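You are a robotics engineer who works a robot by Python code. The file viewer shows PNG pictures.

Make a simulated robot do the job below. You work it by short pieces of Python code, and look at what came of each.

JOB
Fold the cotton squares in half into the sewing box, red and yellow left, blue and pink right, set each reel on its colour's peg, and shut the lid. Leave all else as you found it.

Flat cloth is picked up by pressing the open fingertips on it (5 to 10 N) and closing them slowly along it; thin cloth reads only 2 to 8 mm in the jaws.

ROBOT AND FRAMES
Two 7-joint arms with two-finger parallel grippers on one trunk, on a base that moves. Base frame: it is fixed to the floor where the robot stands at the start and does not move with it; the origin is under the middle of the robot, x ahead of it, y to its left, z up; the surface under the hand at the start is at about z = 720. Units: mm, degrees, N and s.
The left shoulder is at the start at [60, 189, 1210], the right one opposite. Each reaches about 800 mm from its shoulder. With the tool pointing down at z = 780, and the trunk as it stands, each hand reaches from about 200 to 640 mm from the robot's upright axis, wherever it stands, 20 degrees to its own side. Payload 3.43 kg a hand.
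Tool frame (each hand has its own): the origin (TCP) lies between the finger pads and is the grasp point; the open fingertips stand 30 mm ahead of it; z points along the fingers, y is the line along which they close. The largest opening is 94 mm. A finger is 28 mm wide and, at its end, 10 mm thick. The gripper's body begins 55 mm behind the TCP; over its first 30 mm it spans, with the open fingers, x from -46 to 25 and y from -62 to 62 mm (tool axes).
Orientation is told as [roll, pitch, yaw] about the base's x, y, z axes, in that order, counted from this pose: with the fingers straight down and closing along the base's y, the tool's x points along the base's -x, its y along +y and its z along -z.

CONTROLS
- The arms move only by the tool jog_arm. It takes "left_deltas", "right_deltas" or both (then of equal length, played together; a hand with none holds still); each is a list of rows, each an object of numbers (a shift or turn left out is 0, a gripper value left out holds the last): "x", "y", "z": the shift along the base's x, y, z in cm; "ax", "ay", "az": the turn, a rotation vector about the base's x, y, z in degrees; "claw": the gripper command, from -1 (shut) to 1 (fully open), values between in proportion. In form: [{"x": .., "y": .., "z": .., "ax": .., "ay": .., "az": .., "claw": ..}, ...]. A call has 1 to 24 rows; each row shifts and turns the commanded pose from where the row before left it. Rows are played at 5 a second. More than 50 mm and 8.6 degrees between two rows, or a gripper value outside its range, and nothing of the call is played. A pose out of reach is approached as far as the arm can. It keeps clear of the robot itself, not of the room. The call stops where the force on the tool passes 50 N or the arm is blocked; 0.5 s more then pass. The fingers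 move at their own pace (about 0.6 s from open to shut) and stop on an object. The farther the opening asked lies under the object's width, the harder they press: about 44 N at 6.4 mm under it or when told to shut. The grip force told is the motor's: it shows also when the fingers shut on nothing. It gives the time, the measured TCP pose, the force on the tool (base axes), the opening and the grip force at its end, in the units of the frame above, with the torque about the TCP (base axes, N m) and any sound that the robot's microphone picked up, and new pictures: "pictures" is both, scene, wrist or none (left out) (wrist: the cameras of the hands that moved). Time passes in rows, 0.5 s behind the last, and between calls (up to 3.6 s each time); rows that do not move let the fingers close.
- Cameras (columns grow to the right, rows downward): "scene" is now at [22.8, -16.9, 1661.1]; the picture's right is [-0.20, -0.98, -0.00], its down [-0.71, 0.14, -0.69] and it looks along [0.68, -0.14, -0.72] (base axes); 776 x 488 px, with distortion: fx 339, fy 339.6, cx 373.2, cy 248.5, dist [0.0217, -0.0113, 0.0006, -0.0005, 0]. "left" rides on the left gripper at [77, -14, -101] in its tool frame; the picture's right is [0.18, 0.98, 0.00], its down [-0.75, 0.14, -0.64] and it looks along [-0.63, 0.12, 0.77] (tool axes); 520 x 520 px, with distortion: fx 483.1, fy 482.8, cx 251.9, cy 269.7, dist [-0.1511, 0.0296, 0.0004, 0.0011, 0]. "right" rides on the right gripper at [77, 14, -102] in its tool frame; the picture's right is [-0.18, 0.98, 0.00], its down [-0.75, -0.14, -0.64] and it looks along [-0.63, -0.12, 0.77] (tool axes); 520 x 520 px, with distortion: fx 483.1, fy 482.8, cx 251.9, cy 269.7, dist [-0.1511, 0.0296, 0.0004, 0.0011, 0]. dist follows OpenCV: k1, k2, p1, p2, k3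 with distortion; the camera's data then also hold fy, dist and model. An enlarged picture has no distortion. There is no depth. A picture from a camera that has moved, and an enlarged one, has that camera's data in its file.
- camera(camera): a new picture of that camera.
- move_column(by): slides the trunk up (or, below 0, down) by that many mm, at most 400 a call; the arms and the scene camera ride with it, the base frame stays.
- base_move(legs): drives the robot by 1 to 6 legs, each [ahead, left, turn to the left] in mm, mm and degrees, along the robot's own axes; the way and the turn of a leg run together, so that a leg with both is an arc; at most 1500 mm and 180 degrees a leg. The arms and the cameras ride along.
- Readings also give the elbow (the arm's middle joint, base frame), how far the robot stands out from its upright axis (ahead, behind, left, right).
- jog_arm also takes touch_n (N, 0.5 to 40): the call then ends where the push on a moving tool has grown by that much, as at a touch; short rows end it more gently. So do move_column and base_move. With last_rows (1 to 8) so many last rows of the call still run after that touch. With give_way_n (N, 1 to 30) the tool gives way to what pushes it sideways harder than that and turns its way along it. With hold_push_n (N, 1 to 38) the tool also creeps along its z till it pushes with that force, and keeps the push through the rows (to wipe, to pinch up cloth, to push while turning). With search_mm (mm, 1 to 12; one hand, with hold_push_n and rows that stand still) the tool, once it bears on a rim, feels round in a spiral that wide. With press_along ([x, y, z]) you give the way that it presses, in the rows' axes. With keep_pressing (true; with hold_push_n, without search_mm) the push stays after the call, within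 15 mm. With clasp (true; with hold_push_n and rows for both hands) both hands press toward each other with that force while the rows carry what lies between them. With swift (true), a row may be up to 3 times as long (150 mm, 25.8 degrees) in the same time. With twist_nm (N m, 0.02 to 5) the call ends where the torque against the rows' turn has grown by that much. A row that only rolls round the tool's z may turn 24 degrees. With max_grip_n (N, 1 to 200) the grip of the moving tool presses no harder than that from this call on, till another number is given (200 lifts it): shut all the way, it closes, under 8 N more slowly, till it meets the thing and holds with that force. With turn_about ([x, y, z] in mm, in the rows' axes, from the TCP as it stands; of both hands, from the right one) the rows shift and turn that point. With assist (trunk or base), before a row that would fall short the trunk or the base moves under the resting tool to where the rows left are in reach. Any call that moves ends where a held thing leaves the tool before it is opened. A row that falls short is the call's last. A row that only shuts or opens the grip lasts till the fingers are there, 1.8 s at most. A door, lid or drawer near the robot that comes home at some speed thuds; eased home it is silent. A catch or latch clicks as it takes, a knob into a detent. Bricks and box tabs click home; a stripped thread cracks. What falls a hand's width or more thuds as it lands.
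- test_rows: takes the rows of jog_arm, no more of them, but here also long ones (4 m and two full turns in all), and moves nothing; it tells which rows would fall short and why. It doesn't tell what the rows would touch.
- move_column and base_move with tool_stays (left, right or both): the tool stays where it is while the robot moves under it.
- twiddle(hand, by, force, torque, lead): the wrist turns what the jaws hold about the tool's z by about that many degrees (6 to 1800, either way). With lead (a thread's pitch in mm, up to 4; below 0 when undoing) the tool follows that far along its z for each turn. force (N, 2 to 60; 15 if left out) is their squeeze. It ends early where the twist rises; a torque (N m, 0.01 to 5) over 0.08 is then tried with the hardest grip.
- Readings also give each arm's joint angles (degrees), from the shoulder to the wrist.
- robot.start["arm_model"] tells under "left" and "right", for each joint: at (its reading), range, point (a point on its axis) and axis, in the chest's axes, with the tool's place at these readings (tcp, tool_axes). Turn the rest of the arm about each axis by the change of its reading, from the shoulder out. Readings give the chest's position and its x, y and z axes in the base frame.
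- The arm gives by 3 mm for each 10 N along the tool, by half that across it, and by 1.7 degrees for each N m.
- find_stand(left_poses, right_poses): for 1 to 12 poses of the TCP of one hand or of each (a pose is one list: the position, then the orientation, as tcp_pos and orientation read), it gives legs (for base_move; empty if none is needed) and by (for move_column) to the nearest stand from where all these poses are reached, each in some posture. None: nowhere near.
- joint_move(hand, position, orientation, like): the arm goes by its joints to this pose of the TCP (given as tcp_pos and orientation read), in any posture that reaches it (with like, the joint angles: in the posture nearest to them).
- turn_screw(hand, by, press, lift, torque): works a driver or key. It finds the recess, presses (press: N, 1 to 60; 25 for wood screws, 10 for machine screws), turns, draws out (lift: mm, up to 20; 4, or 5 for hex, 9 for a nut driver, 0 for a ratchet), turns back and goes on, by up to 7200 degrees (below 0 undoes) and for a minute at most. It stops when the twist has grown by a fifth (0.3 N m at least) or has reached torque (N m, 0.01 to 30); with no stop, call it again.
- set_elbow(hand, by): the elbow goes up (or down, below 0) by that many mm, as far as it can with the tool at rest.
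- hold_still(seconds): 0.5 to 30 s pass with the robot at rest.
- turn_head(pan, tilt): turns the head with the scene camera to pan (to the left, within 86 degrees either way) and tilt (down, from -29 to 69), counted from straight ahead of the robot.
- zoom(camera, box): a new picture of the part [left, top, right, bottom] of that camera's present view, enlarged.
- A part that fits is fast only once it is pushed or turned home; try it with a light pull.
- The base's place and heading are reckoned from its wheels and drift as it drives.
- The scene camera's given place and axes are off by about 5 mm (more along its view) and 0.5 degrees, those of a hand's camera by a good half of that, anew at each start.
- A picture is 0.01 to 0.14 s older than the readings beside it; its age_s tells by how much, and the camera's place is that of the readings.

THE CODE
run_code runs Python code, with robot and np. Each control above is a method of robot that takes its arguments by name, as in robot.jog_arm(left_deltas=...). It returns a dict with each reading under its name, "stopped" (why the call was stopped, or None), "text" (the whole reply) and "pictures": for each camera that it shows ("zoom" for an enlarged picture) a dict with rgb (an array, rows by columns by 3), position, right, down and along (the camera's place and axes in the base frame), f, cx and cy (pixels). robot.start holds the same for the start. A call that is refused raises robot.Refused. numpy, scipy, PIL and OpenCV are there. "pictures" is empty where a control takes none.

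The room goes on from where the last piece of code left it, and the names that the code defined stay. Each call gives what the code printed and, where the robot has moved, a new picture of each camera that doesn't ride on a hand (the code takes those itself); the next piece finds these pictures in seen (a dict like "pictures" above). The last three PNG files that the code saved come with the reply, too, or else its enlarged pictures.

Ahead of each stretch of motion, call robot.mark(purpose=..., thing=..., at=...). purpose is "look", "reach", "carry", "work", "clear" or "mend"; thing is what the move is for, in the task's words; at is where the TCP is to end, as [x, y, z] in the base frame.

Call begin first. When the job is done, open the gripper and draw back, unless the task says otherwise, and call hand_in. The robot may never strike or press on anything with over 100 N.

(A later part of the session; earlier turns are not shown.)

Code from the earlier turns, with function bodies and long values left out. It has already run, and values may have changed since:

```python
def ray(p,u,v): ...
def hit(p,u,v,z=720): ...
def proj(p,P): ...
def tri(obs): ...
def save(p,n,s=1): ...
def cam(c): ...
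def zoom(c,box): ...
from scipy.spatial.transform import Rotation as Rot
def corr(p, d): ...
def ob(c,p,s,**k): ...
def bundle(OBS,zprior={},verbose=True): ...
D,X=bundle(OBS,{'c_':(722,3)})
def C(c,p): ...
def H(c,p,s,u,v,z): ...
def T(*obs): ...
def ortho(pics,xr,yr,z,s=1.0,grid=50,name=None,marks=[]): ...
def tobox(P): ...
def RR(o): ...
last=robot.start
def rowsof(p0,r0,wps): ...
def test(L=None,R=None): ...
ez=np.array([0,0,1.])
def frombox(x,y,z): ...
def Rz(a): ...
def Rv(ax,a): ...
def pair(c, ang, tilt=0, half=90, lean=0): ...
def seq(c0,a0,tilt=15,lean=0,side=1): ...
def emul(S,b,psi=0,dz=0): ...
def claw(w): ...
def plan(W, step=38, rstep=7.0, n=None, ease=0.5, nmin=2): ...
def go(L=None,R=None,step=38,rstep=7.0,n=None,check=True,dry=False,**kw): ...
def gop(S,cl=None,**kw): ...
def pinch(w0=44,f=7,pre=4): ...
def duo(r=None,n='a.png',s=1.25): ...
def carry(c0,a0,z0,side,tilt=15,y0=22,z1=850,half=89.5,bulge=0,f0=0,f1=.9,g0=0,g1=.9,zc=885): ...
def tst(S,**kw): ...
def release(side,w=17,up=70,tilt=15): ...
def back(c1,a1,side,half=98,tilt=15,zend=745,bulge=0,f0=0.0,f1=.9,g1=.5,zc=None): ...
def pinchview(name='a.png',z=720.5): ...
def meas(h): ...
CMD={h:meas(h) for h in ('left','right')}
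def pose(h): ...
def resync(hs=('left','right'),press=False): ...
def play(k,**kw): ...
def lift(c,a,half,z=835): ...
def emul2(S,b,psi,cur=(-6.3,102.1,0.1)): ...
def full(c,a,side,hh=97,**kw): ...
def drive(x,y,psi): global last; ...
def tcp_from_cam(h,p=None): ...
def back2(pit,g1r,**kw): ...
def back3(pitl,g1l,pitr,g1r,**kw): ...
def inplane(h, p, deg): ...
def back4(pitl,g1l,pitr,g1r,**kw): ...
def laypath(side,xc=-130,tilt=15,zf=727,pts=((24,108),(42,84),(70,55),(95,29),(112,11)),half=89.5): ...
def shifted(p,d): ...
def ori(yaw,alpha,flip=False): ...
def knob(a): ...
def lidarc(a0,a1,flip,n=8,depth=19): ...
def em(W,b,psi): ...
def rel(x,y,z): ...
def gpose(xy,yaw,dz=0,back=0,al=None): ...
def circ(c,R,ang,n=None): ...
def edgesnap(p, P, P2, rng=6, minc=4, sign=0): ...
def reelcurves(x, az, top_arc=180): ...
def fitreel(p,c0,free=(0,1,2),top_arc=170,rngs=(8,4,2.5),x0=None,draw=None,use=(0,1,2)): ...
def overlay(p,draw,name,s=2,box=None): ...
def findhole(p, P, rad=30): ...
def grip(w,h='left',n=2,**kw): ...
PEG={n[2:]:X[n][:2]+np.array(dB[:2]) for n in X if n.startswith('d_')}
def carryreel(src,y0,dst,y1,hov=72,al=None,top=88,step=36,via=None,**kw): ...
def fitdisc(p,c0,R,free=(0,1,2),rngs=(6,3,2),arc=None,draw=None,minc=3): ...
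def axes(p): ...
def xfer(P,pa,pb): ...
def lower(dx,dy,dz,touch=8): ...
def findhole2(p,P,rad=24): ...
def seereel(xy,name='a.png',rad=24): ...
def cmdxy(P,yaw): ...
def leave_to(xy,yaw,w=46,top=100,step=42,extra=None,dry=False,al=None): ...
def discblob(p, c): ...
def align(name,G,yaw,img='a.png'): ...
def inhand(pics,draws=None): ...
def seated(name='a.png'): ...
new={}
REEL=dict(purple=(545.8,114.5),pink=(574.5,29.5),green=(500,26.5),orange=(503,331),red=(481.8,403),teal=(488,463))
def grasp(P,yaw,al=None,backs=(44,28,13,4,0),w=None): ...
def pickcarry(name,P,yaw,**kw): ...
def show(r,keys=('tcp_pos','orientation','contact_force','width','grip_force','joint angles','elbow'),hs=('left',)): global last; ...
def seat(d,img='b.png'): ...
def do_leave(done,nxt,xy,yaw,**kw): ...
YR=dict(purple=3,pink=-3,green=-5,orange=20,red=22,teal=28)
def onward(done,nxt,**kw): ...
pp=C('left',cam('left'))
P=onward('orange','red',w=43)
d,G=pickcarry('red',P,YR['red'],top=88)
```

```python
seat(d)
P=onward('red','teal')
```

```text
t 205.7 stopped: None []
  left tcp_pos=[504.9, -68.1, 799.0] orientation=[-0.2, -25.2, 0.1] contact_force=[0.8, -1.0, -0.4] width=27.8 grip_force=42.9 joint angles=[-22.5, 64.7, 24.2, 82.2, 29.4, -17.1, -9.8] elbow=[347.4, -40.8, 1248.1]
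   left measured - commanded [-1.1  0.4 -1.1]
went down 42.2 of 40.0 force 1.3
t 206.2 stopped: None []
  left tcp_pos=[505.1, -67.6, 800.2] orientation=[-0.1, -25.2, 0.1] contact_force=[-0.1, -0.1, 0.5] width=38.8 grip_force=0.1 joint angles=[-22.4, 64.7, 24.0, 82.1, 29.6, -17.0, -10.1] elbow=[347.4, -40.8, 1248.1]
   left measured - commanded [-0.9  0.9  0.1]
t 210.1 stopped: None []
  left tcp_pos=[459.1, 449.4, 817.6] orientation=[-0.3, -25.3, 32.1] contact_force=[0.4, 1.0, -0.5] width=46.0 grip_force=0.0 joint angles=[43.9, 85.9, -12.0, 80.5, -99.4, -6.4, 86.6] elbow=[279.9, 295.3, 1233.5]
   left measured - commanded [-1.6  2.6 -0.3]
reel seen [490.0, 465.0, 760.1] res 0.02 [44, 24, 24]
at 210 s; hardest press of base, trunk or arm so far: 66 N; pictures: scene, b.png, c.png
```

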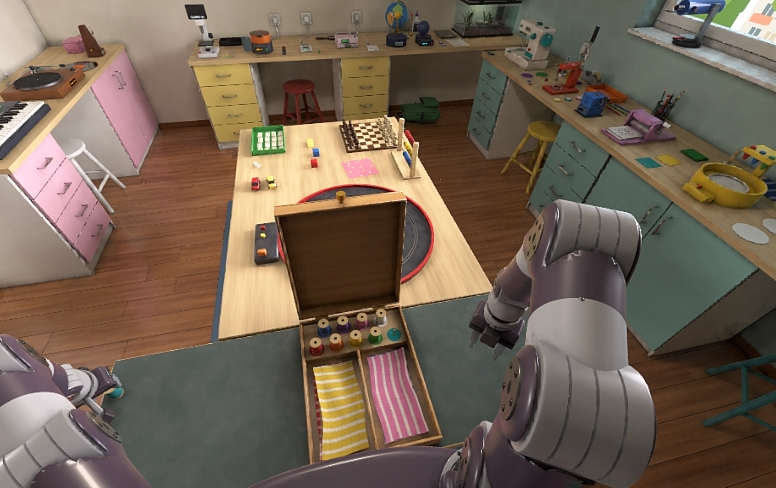

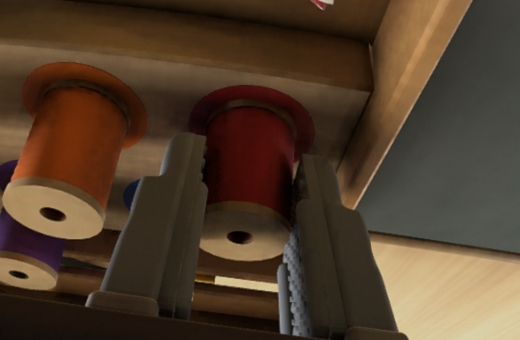

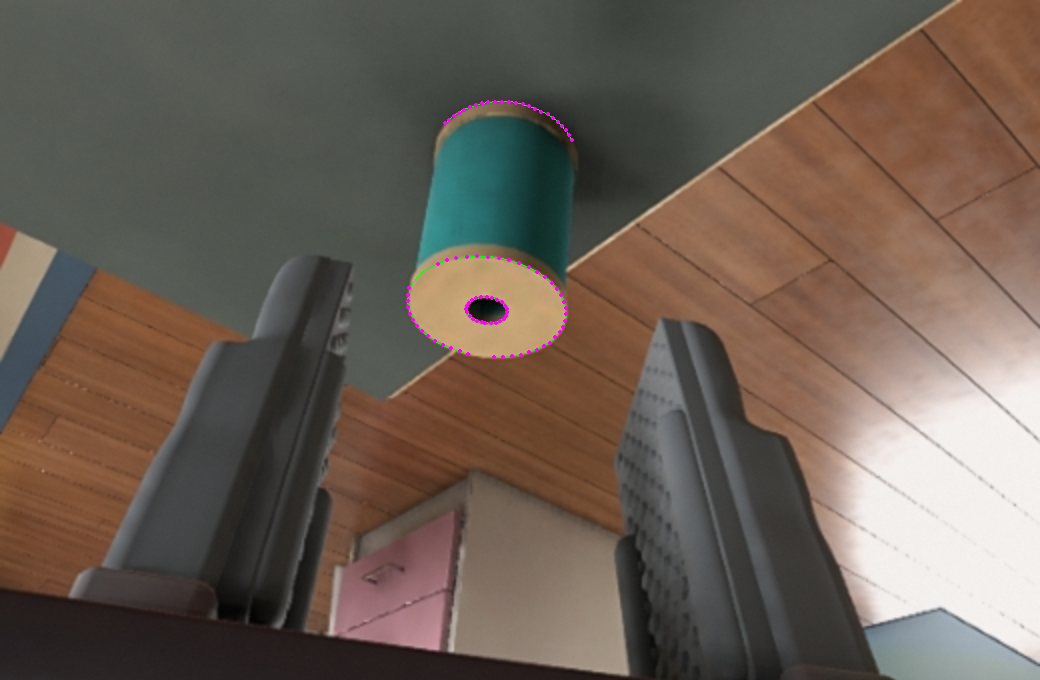

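```python
def carryreel(src,y0,dst,y1,hov=72,al=None,top=88,step=36,via=None,**kw):
    src=np.array(src);dst=np.array(dst);Ld=np.linalg.norm(dst-src)
    W=[(*gpose(src,y0,dz=35,al=al),None)]
    for t,dz in ((45/Ld,top-25),(.45,top),(1-38/Ld,top-3)):
        W.append((*gpose(src+(dst-src)*t,y0+(y1-y0)*t,dz=dz,al=al),None))
    W.append((*gpose(dst,y1,dz=hov,al=al),None))
    return go(W,step=step,**kw)
d,G=pickcarry('teal',P,YR['teal'],top=94,step=41)
```

```text
t 212.7 stopped: None []
  left tcp_pos=[482.5, 460.8, 770.8] orientation=[-0.1, -25.0, 32.0] contact_force=[0.2, 0.5, 0.5] width=27.9 grip_force=43.0 joint angles=[42.9, 98.2, -12.9, 62.4, -143.6, -9.7, 131.9] elbow=[284.7, 291.7, 1168.5]
   left measured - commanded [1.3 1.3 0.8]
t 218.4 stopped: None []
  left tcp_pos=[520.7, -296.2, 840.0] orientation=[0.1, -25.1, -12.8] contact_force=[-0.2, 0.2, -0.4] width=27.9 grip_force=43.0 joint angles=[-44.5, 80.2, 2.8, 60.6, -41.4, 18.5, 67.0] elbow=[296.2, -149.2, 1221.8]
   left measured - commanded [ 0.1  1.2 -0. ]
in hand [0.7, -3.5, 0.3] lean deg [0.3, 0.2] res 0.14 [[20, 24, 40, 24], [19, 22, 36, 24]]
reel bottom [ 530.6 -299.9  786.5] disc [ 530.8 -300.4  748.7] res 0.01 76 -> move [ 0.2 -0.5 37.9]
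by lift the gap is 39.8
at 218 s; hardest press of base, trunk or arm so far: 66 N; pictures: scene, a.png
```

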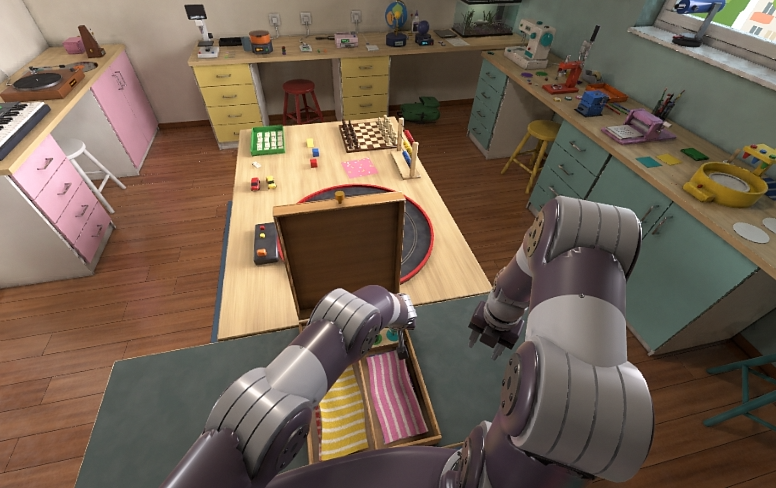

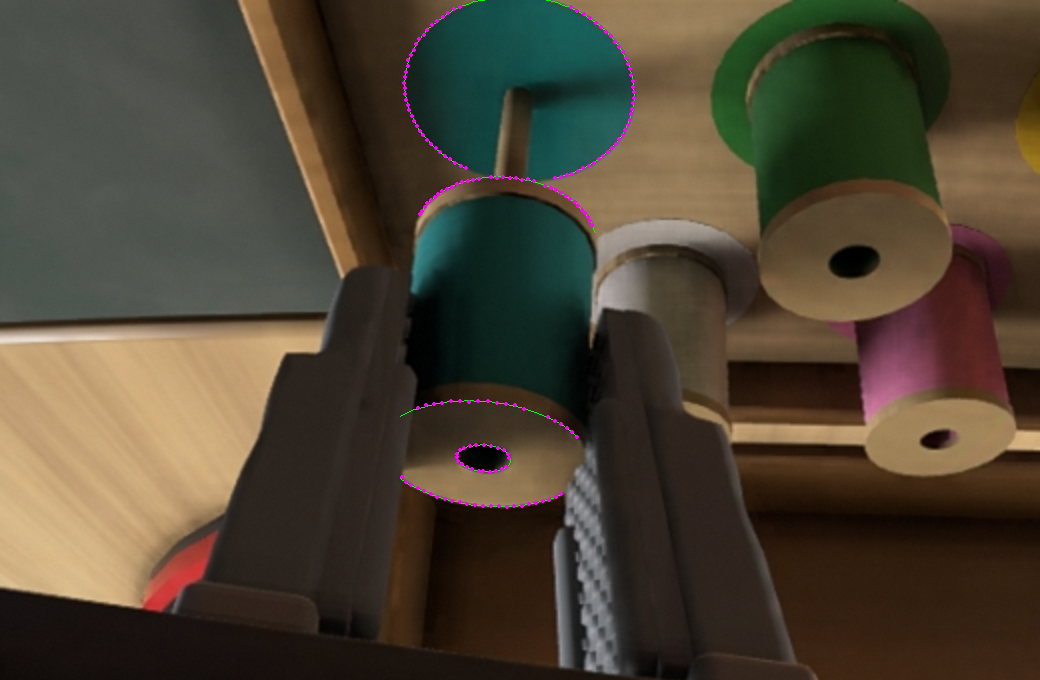

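```python
seat(d,img='a.png')
K3=zoom('scene',[265,175,415,270]);save(K3,'b.png',1.5)
# the box frame from the discs as seen at this stand
names=list(new);A=np.array([X['d_'+n][:2] if n!='blue' else 2*X['d_purple'][:2]-X['d_pink'][:2] for n in names]);Bn=np.array([new[n] for n in names])
a0_,b0_=A-A.mean(0),Bn-Bn.mean(0);dth=np.arctan2(np.sum(a0_[:,0]*b0_[:,1]-a0_[:,1]*b0_[:,0]),np.sum(a0_*b0_))
B0=np.r_[Bn.mean(0)+Rz(np.degrees(dth)).apply(np.r_[np.array([491.5,-180.8])-A.mean(0),0])[:2],0]
th=np.radians(3.58)+dth;thd=np.degrees(th);ex=np.array([np.cos(th),np.sin(th),0]);ey=np.array([-np.sin(th),np.cos(th),0]);print(B0,thd)
print(proj(C('scene',K3),[frombox(181,-1,1176),frombox(178,-1,1150)])*1.5)
print('base in box',tobox(np.r_[last['robot x, y, heading'][:2],0]))
```

```text
t 220.6 stopped: None []
  left tcp_pos=[521.8, -297.3, 802.5] orientation=[0.1, -25.1, -12.8] contact_force=[-0.1, -0.4, -0.7] width=27.9 grip_force=43.0 joint angles=[-44.5, 87.4, 2.1, 54.0, -41.0, 18.7, 66.6] elbow=[295.2, -149.3, 1185.9]
   left measured - commanded [0.9 0.7 1.3]
went down 37.5 of 38.8 force 0.8
[ 494.1 -186.5    0. ] 2.90549344995193
[[572.3 144. ]
 [579.3 217.7]]
base in box [-478.8   87.     0. ]
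at 221 s; hardest press of base, trunk or arm so far: 66 N; pictures: scene, a.png, b.png
```

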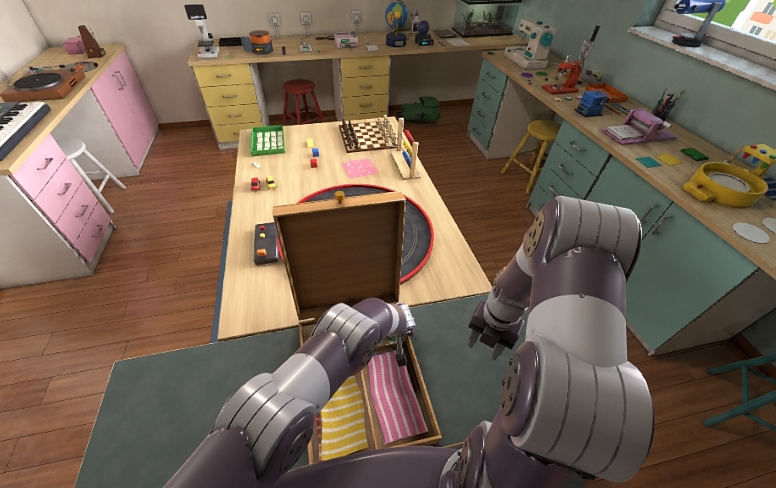

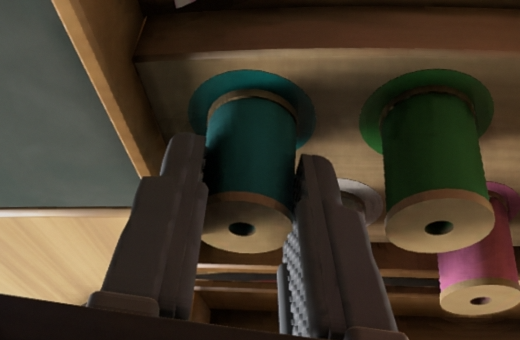

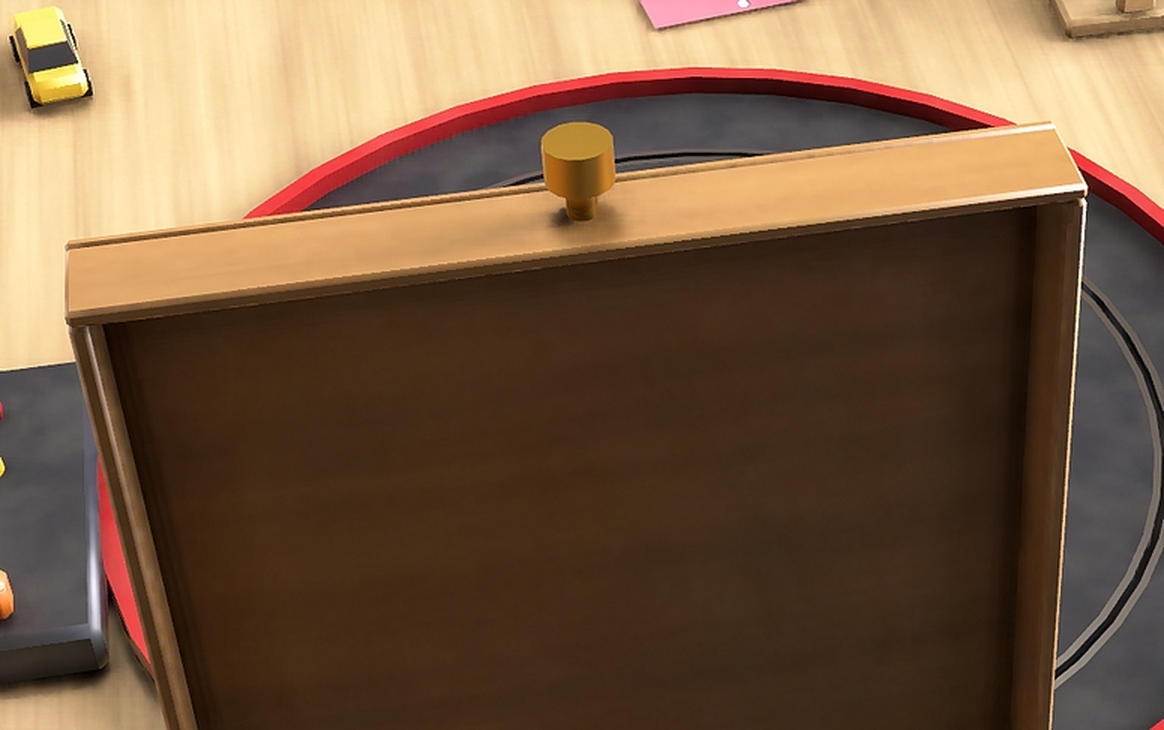

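```python
p,rr=pose('left');tz=rr.apply([0,0,-1]);cw=claw(39)
robot.mark(purpose='clear',thing='teal reel',at=[380,170,930])
play(dict(left_deltas=[dict(claw=cw)]))
r=go([(p-tz*25,rr,cw),(p-tz*62,rr,cw),((460,-170,890),ori(-8,24),cw),((420,30,915),ori(3,22),claw(60)),((385,190,930),ori(12,20),claw(94))],step=44)
Q=zoom('scene',[295,295,450,465]);save(Q,'a.png',1.5)
Q2=zoom('scene',[298,298,412,370]);save(Q2,'b.png',1.5)
ortho([C('scene',Q)],(210,640),(-370,0),735,2.4,name='c.png',grid=0)
```

```text
t 221.1 stopped: None []
  left tcp_pos=[522.6, -297.3, 802.6] orientation=[0.1, -25.0, -12.8] contact_force=[-1.1, 0.1, -0.6] width=38.6 grip_force=0.1 joint angles=[-44.6, 87.7, 1.7, 53.7, -40.4, 19.0, 65.9] elbow=[294.5, -149.6, 1183.9]
   left measured - commanded [1.7 0.7 1.4]
t 225.3 stopped: None []
  left tcp_pos=[383.4, 187.9, 931.0] orientation=[-0.1, -20.0, 12.0] contact_force=[-0.4, 0.2, 0.1] width=93.4 grip_force=0.1 joint angles=[21.1, -6.0, 86.1, 78.2, -116.9, -4.6, 106.2] elbow=[192.9, 120.9, 1363.0]
   left measured - commanded [-1.6 -2.1  1. ]
at 225 s; hardest press of base, trunk or arm so far: 66 N; pictures: scene, a.png, b.png, c.png
```

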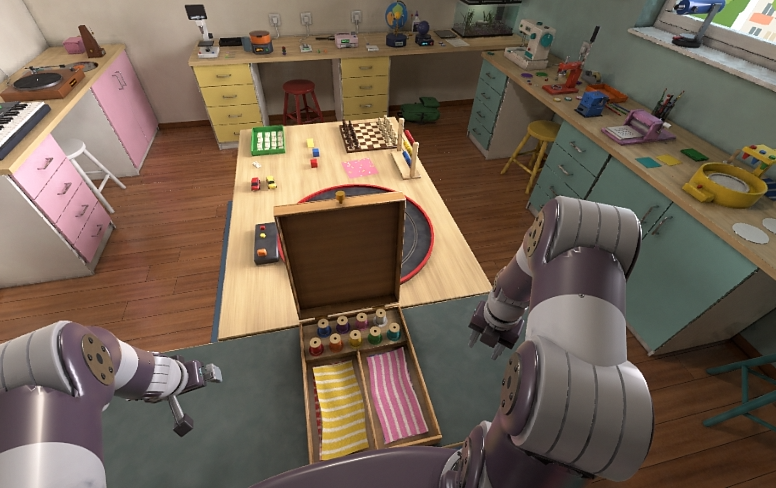

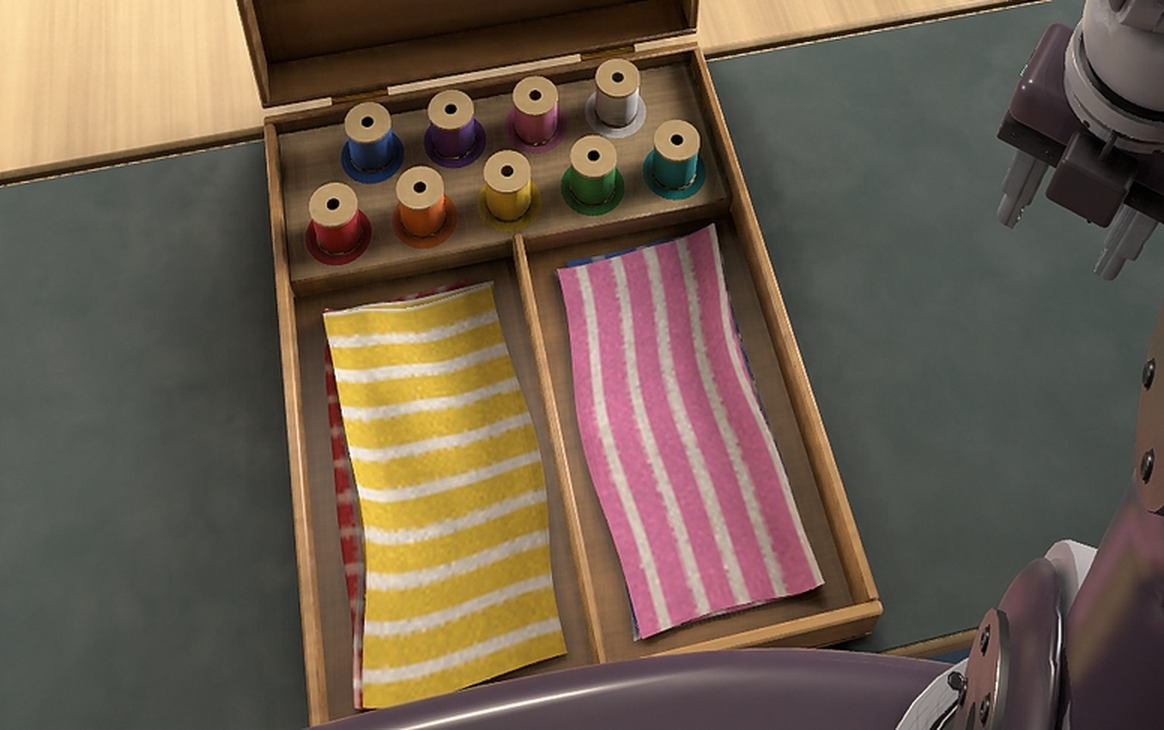

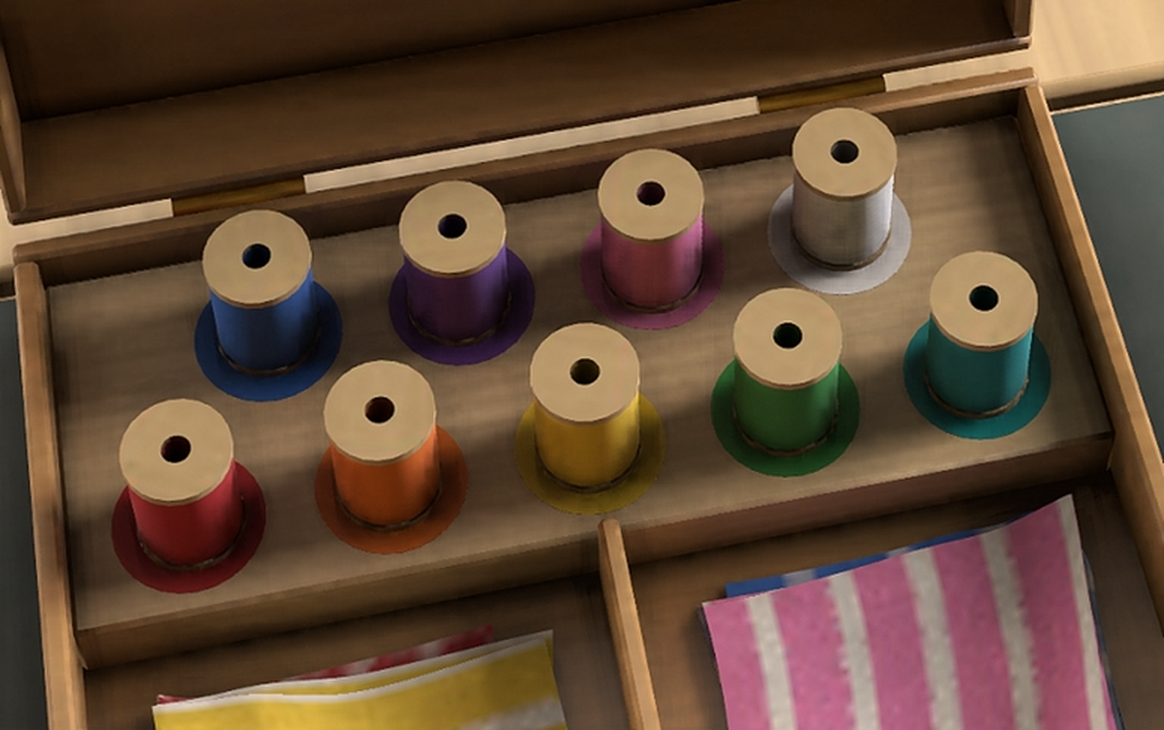

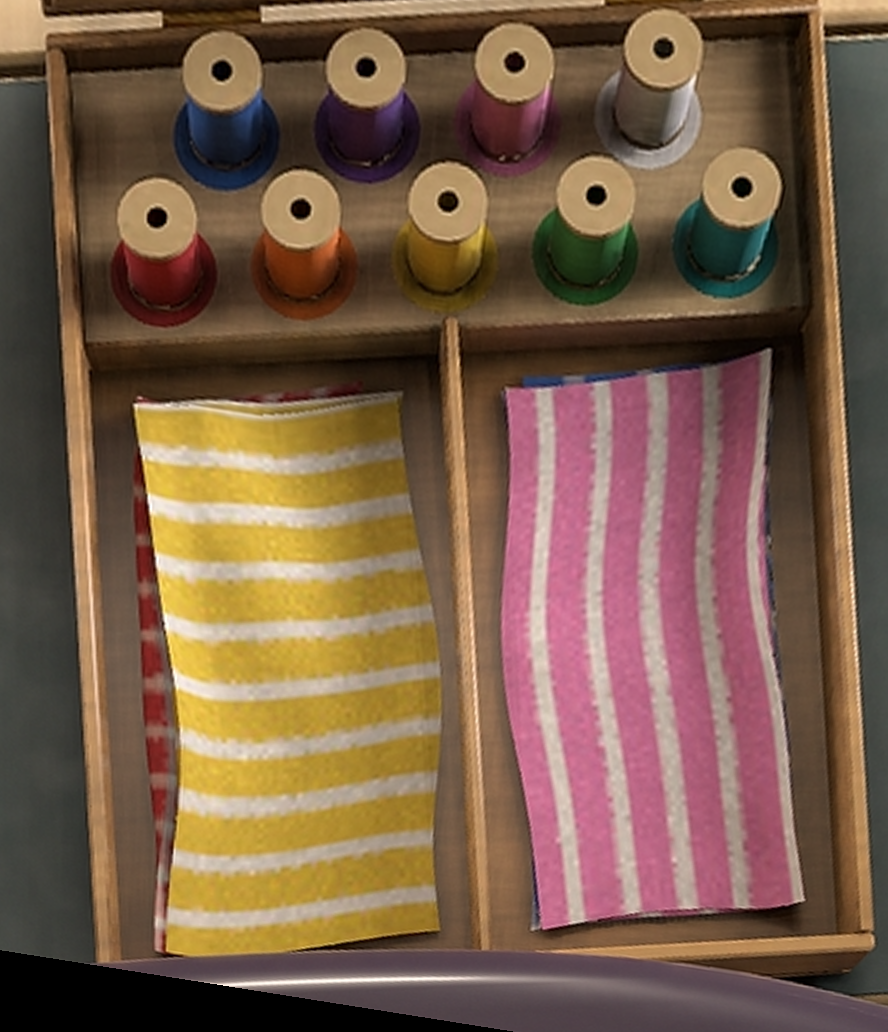

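```python
HX,HZ,KR,KA0,KA1=121.5,765.5,408,81.7,177.1
def lidpose(t,a0,a1,depth=21,back=0,pw=1):
    rr=ori(thd,a0+(a1-a0)*t**pw,True);return knob(KA0+(KA1-KA0)*t)-(depth+back)*rr.apply([0,0,-1]),rr
cur=tuple(last['robot x, y, heading']);print(cur,meas('right'))
resync(['right'])
for dx,dy in ((0,0),(-40,0),(-60,0),(-80,0),(-60,-30)):
  for a0,a1 in ((42,0),(42,-6),(50,0)):
    b=(cur[0]+dx,cur[1]+dy)
    W=[lidpose(0,a0,a1,back=55)]+[lidpose(t,a0,a1) for t in np.linspace(0,1,14)]+[lidpose(1,a0,a1,back=80)]
    print(dx,dy,a0,a1,test(None,em(W,b,cur[2]))[:150])
```

```text
(11.5, -123.9, 2.2) (array([ 362.1, -466.7,  965.8]), Rotation.from_matrix(array([[-0.7, -0.7, -0. ],
                            [ 0.7, -0.7,  0. ],
                            [-0. , -0. ,  1. ]])))
0 0 42 0 right hand would fall short: row 13, 14, 15, 16 (row 13: the arm would meet the robot's body; short by 24.0 mm and 2.0 degrees; another posture of the
0 0 42 -6 every row is in reach
0 0 50 0 right hand would fall short: row 13, 14, 15, 16 (row 13: the arm would meet the robot's body; short by 45.0 mm and 3.0 degrees; another posture of the
-40 0 42 0 every row is in reach
-40 0 42 -6 every row is in reach
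-40 0 50 0 every row is in reach
-60 0 42 0 every row is in reach
-60 0 42 -6 every row is in reach
-60 0 50 0 every row is in reach
-80 0 42 0 every row is in reach
-80 0 42 -6 every row is in reach
-80 0 50 0 every row is in reach
-60 -30 42 0 every row is in reach
-60 -30 42 -6 every row is in reach
-60 -30 50 0 every row is in reach
at 225 s; hardest press of base, trunk or arm so far: 66 N; pictures: scene
```

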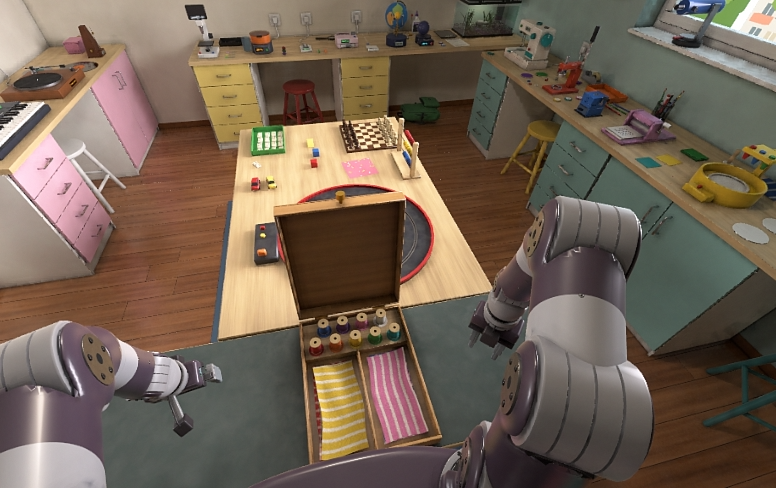

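```python
import functools
show.__defaults__=(show.__defaults__[0],('right',))
g=lidpose(0,42,0)
robot.mark(purpose='reach',thing='lid knob',at=[float(v) for v in g[0]])
r=robot.base_move(legs=[[-70,0,0]]);show(r);print(r['robot x, y, heading'])
resync()
for h in ('left','right'): CMD[h]=((tcp_from_cam(h)+meas(h)[0])/2,CMD[h][1])
p,rr=pose('right');pre=lidpose(0,42,0,back=50)
mid=p+(pre[0]-p)*.55+np.array([-25,10,45])
r=go(None,[(mid,Rot.from_rotvec((pre[1]*rr.inv()).as_rotvec()*.6)*rr,None),(*pre,claw(44))],step=40)
K4=cam('right');save(K4,'a.png',2)
K5=zoom('scene',[265,160,415,255]);save(K5,'b.png',1.5)
```

```text
t 226.9 stopped: None []
  right tcp_pos=[292.6, -470.8, 965.4] orientation=[-0.1, 0.3, 137.5] contact_force=[0.5, -0.8, -0.1] width=43.7 grip_force=0.1 joint angles=[30.6, 12.6, 49.6, 96.1, 0.2, 21.5, -166.0] elbow=[173.1, -405.2, 1410.8]
[-66.6, -129.5, 2.3]
t 231.0 stopped: None []
  right tcp_pos=[625.3, -181.3, 1220.0] orientation=[-0.2, 41.7, -177.4] contact_force=[0.7, 1.4, 0.0] width=43.7 grip_force=0.1 joint angles=[-12.5, 32.0, 19.5, 54.6, -14.5, 33.6, -158.6] elbow=[227.4, -260.0, 1419.8]
   right measured - commanded [-1.6 -0.5 -2. ]
at 231 s; hardest press of base, trunk or arm so far: 66 N; pictures: scene, a.png, b.png
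```

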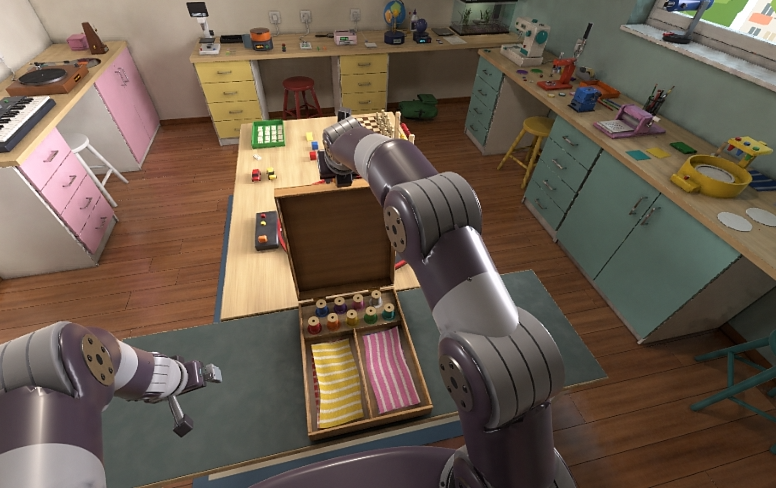

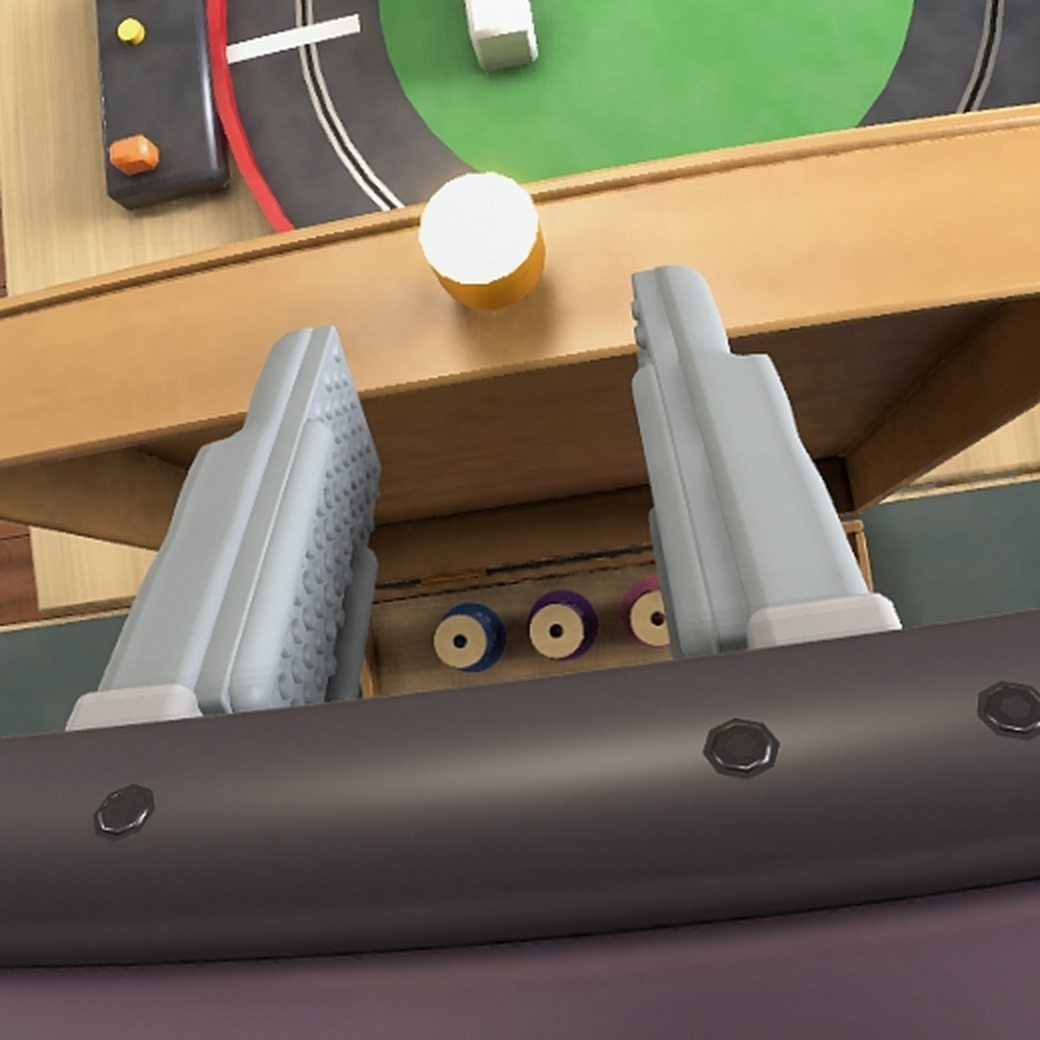

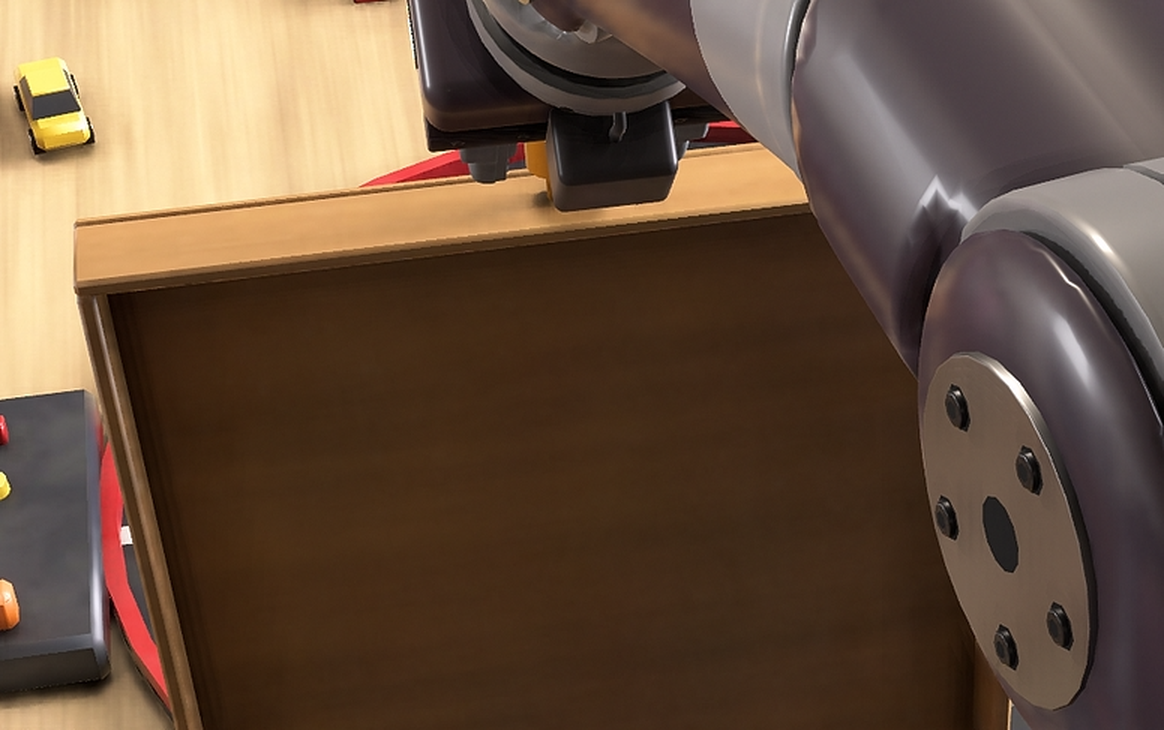

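```python
Q3=zoom('scene',[295,280,405,350]);q3=C('scene',Q3);q2=C('scene',Q2);sh=[]
for n in ('red','blue','teal','pink'):
    P0=np.array([*PEG[n],795.]);a=hit(q2,*findhole2(q2,P0,25),795);b=hit(q3,*findhole2(q3,P0,30),795);sh.append(b-a);print(n,a,b)
sh=np.mean(sh,0);print('shift',sh)
Pk,e=T(('right',K4,2,479,228),('scene',shifted(K3,sh),1.5,577,141));print(Pk,e,tobox(Pk-sh))
print('width',np.linalg.norm(H('right',K4,2,420,232,Pk[2])-H('right',K4,2,538,224,Pk[2])))
print('planned pad point',knob(KA0)+sh)
```

```text
red [514.9 -71.1 795. ] [515.1 -71.8 795. ]
blue [572.1 -96.4 795. ] [572.2 -96.9 795. ]
teal [ 527.3 -298.8  795. ] [ 526.6 -299.1  795. ]
pink [ 575.5 -210.5  795. ] [ 574.9 -210.9  795. ]
shift [-0.3 -0.5 -0. ]
[ 681.8 -177.3 1172.7] [3.4, 3.4] [ 188.2    0.2 1172.7]
width 22.41453728042774
planned pad point [ 674.  -178.9 1169.2]
at 231 s; hardest press of base, trunk or arm so far: 66 N; pictures: 451_zoom.png
```

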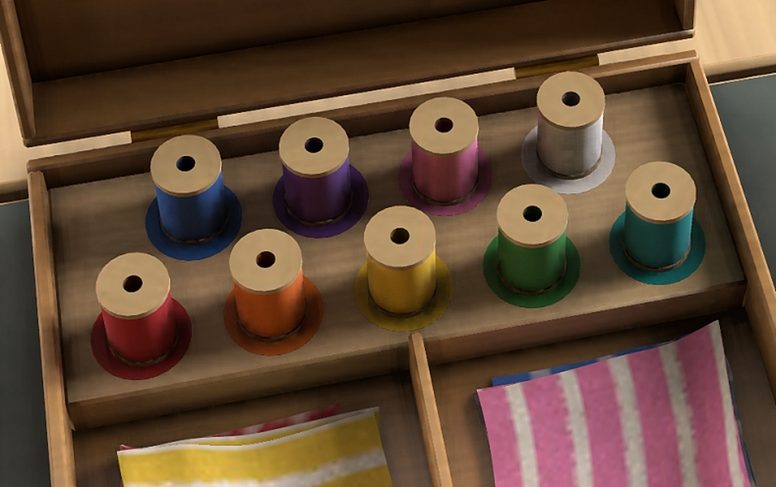

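```python
Rt=meas('right')[1].as_matrix()@np.diag([-1.,1,-1]);tc=tcp_from_cam('right',K4);print(tc,meas('right')[0])
for nm,pp in (('raw',K4),('corr',C('right',K4))):
    print(nm,[np.round(proj(pp,tc+Rt@np.array(v))[0]*2+.5).tolist() for v in ((13,-21.85,30),(-13,-21.85,30),(13,21.85,30))])
    for z in (1173,1176): 
        P=hit(pp,239.25,113.75,z);print('  knob',P,tobox(P),'tool',Rt.T@(P-tc))
    print('  blue',hit(pp,229.5,320.3,792),'purple',hit(pp,277.8,315.5,792))
print('scene ray',[H('scene',K3,1.5,577,141,z) for z in (1173,1176)])
print('scene K5 corner',H('scene',K5,1.5,75,287,1151),H('scene',K3,1.5,66,319,1151))
```

```text
[ 626.3 -180.7 1222.8] [ 625.3 -181.3 1220. ]
raw [[350.0, 333.0], [393.0, 469.0], [636.0, 284.0]]
  knob [ 681.8 -174.3 1173. ] [ 188.1    2.7 1173. ] tool [ 8.5 -3.6 74.3]
  knob [ 680.7 -174.7 1176. ] [ 187.     2.4 1176. ] tool [ 9.7 -3.3 71.3]
  blue [578.2 -95.  792. ] purple [ 579.1 -152.   792. ]
corr [[349.0, 340.0], [394.0, 477.0], [640.0, 289.0]]
  knob [ 682.5 -174.  1173. ] [ 188.8    2.9 1173. ] tool [ 9.1 -3.8 74.8]
  knob [ 681.4 -174.4 1176. ] [ 187.7    2.6 1176. ] tool [10.2 -3.5 71.8]
  blue [580.4 -92.6 792. ] purple [ 581.2 -149.3  792. ]
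scene ray [array([ 680.3, -180. , 1173. ]), array([ 676.3, -179.8, 1176. ])]
scene K5 corner [ 647.   -24.8 1151. ] [ 646.4  -24.1 1151. ]
at 231 s; hardest press of base, trunk or arm so far: 66 N; pictures: none, as the robot has not moved
```

```python
def lp(t,back=0,dr=0):
    p,rr=lidpose(t,42,0,back=back);a=np.radians(KA0+(KA1-KA0)*t)
    return p+np.array([6.5-3.5*t,1.5,1.0*(1-t)])+dr*(np.cos(a)*ex+np.sin(a)*ez),rr
p,rr=pose('right')
r=play(dict(right_deltas=rowsof(p,rr,[(*lp(0,back=b),None) for b in (40,26,13,4,0)])+[dict()]))
K6=cam('right');save(K6,'a.png',1.5)
if np.linalg.norm(r['right_contact_force'])<4:
    r=play(dict(right_deltas=[dict(claw=-1)]),max_grip_n=20)
    save(cam('right'),'b.png',1.5)
```

```text
t 232.4 stopped: None []
  right tcp_pos=[665.7, -177.6, 1185.2] orientation=[0.0, 41.9, -176.9] contact_force=[0.1, 1.5, 1.8] width=43.7 grip_force=0.0 joint angles=[-11.7, 45.2, 14.8, 44.3, -12.7, 34.8, -161.4] elbow=[260.7, -252.6, 1371.4]
   right measured - commanded [-1.1 -0.  -0.6]
t 234.2 stopped: None []
  right tcp_pos=[665.4, -178.3, 1184.4] orientation=[0.0, 41.9, -176.9] contact_force=[0.9, 1.7, 2.4] width=21.6 grip_force=17.4 joint angles=[-11.7, 45.4, 14.7, 44.1, -12.6, 35.0, -161.5] elbow=[263.6, -252.9, 1370.5]
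   right measured - commanded [-1.4 -0.7 -1.4]
at 234 s; hardest press of base, trunk or arm so far: 66 N; pictures: scene, a.png, b.png
```

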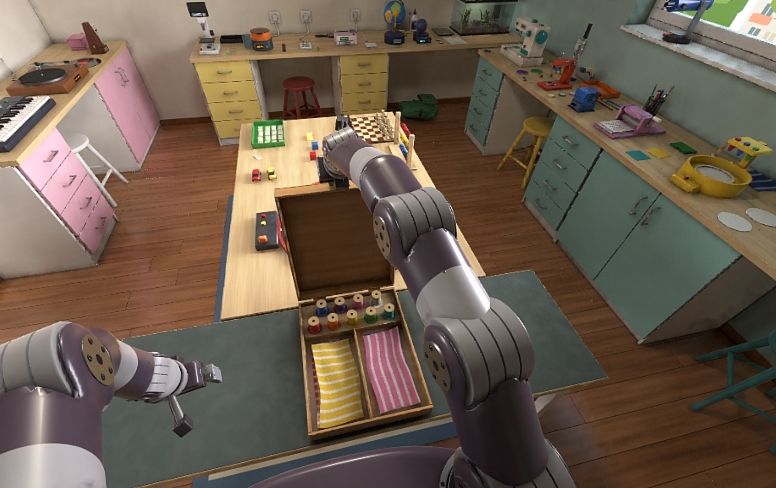

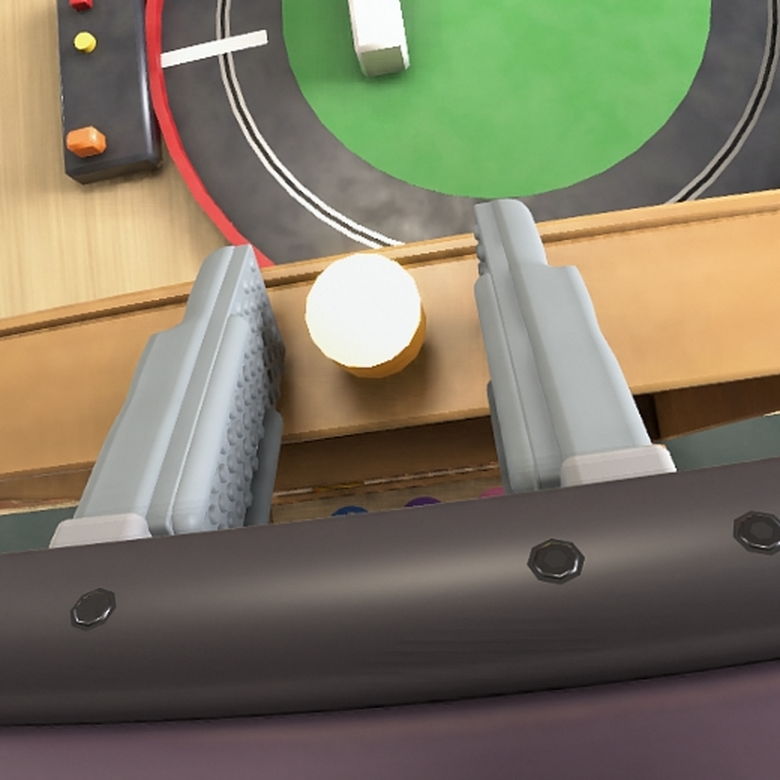

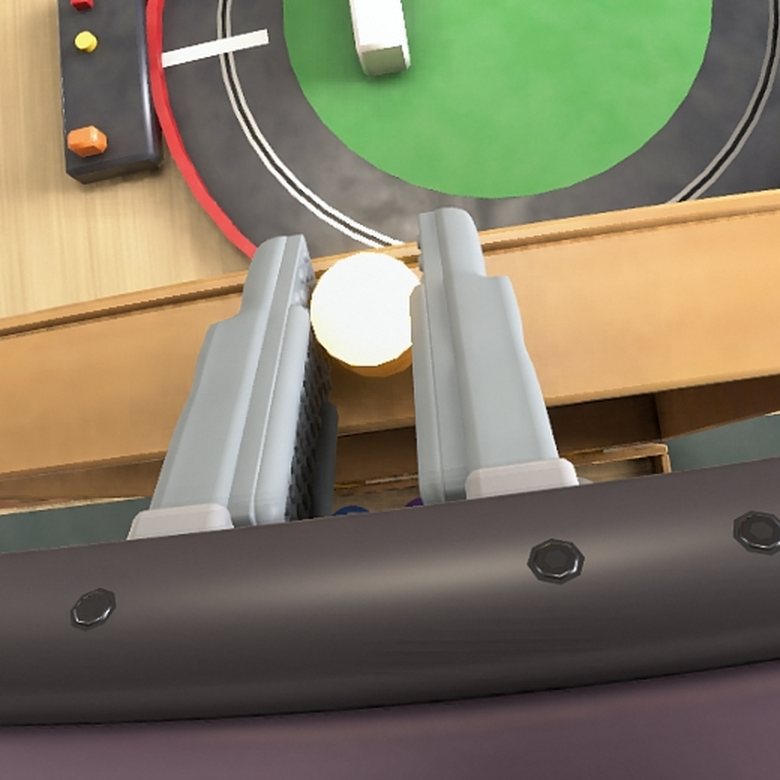

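```python
print(tri([(K4,239.25,113.75),(K6,(363+.5)/1.5-.5,(309+.5)/1.5-.5)]),'pad point',meas('right')[0]+21*meas('right')[1].apply([0,0,-1]))
def arc(ts,dr=0,**kw):
    p,rr=pose('right');k=dict(right_deltas=rowsof(p,rr,[(*lp(t,dr=dr),None) for t in ts]))
    t=robot.test_rows(**k)['text']
    if 'every row' not in t: raise Exception(t)
    return play(k,**kw)
robot.mark(purpose='work',thing='lid',at=[float(v) for v in lp(1)[0]])
v=np.r_[.25,.5,.75,np.ones(11),.7,.4];ts=np.cumsum(v)/v.sum()*.5
r=arc(ts,dr=1.0);print(r['right_moment'])
save(cam('right'),'a.png',1.5)
```

```text
(array([ 679.3, -175.4, 1179.8]), [0.3, 0.3]) pad point [ 679.4 -177.5 1168.8]
t 237.8 stopped: None []
  right tcp_pos=[353.8, -192.8, 1102.3] orientation=[0.2, 20.8, -177.1] contact_force=[1.2, -2.3, -2.0] width=21.6 grip_force=17.9 joint angles=[-21.2, -6.1, 41.2, 106.0, -21.2, 20.6, -140.7] elbow=[95.9, -275.5, 1482.1]
   right measured - commanded [0.3 0.6 0.6]
[0.04, -0.14, -0.02]
at 238 s; hardest press of base, trunk or arm so far: 66 N; pictures: scene, a.png
```

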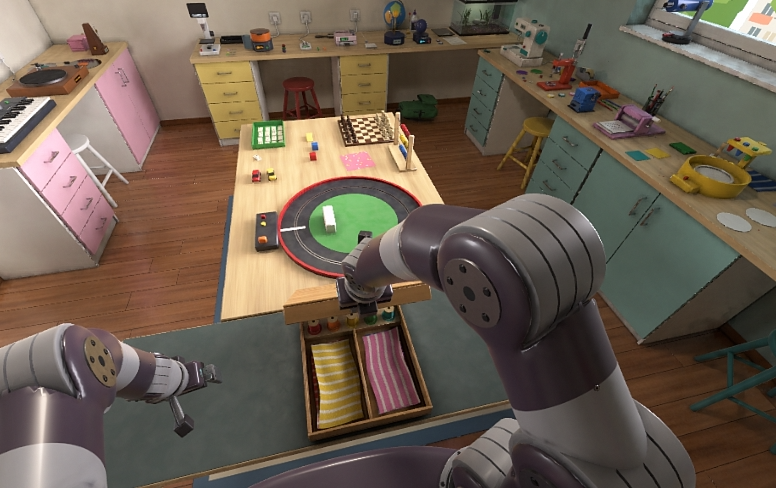

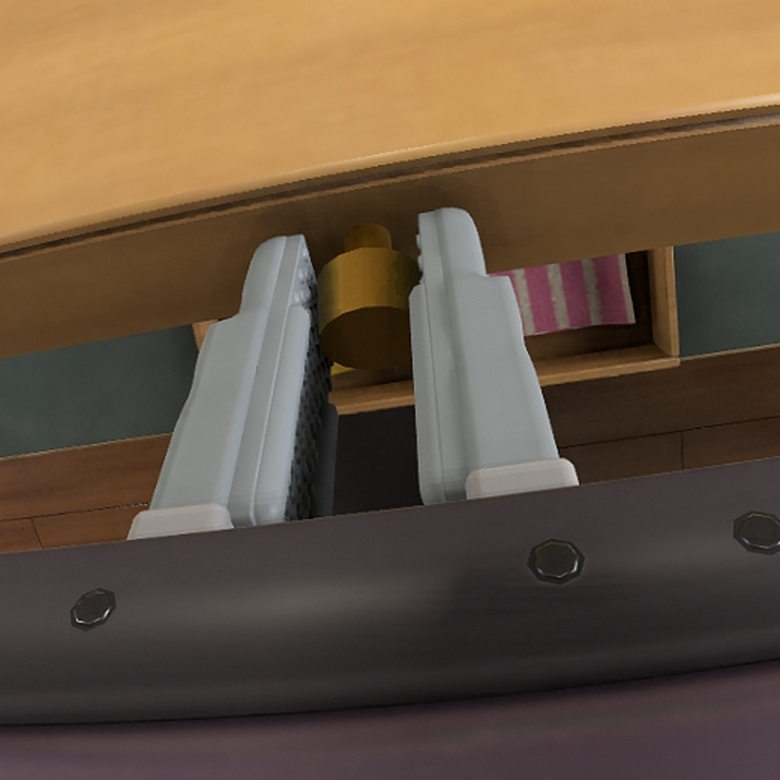

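```python
v=np.r_[.4,.7,np.ones(9),.8,.6,.4,.25];ts=.5+np.cumsum(v)/v.sum()*.455
r=arc(ts,dr=1.0);print(r['right_moment'])
save(cam('right'),'a.png',1.5)
```

```text
t 241.3 stopped: None []
  right tcp_pos=[214.0, -201.2, 837.5] orientation=[0.1, 2.0, -176.9] contact_force=[1.3, -1.4, -2.1] width=21.6 grip_force=17.8 joint angles=[-27.5, 11.2, 85.9, 80.2, -43.9, 1.4, -109.3] elbow=[164.4, -224.2, 1311.9]
   right measured - commanded [ 1.3 -0.7 -0.2]
[0.06, -0.13, 0.03]
at 241 s; hardest press of base, trunk or arm so far: 66 N; pictures: scene, a.png
```

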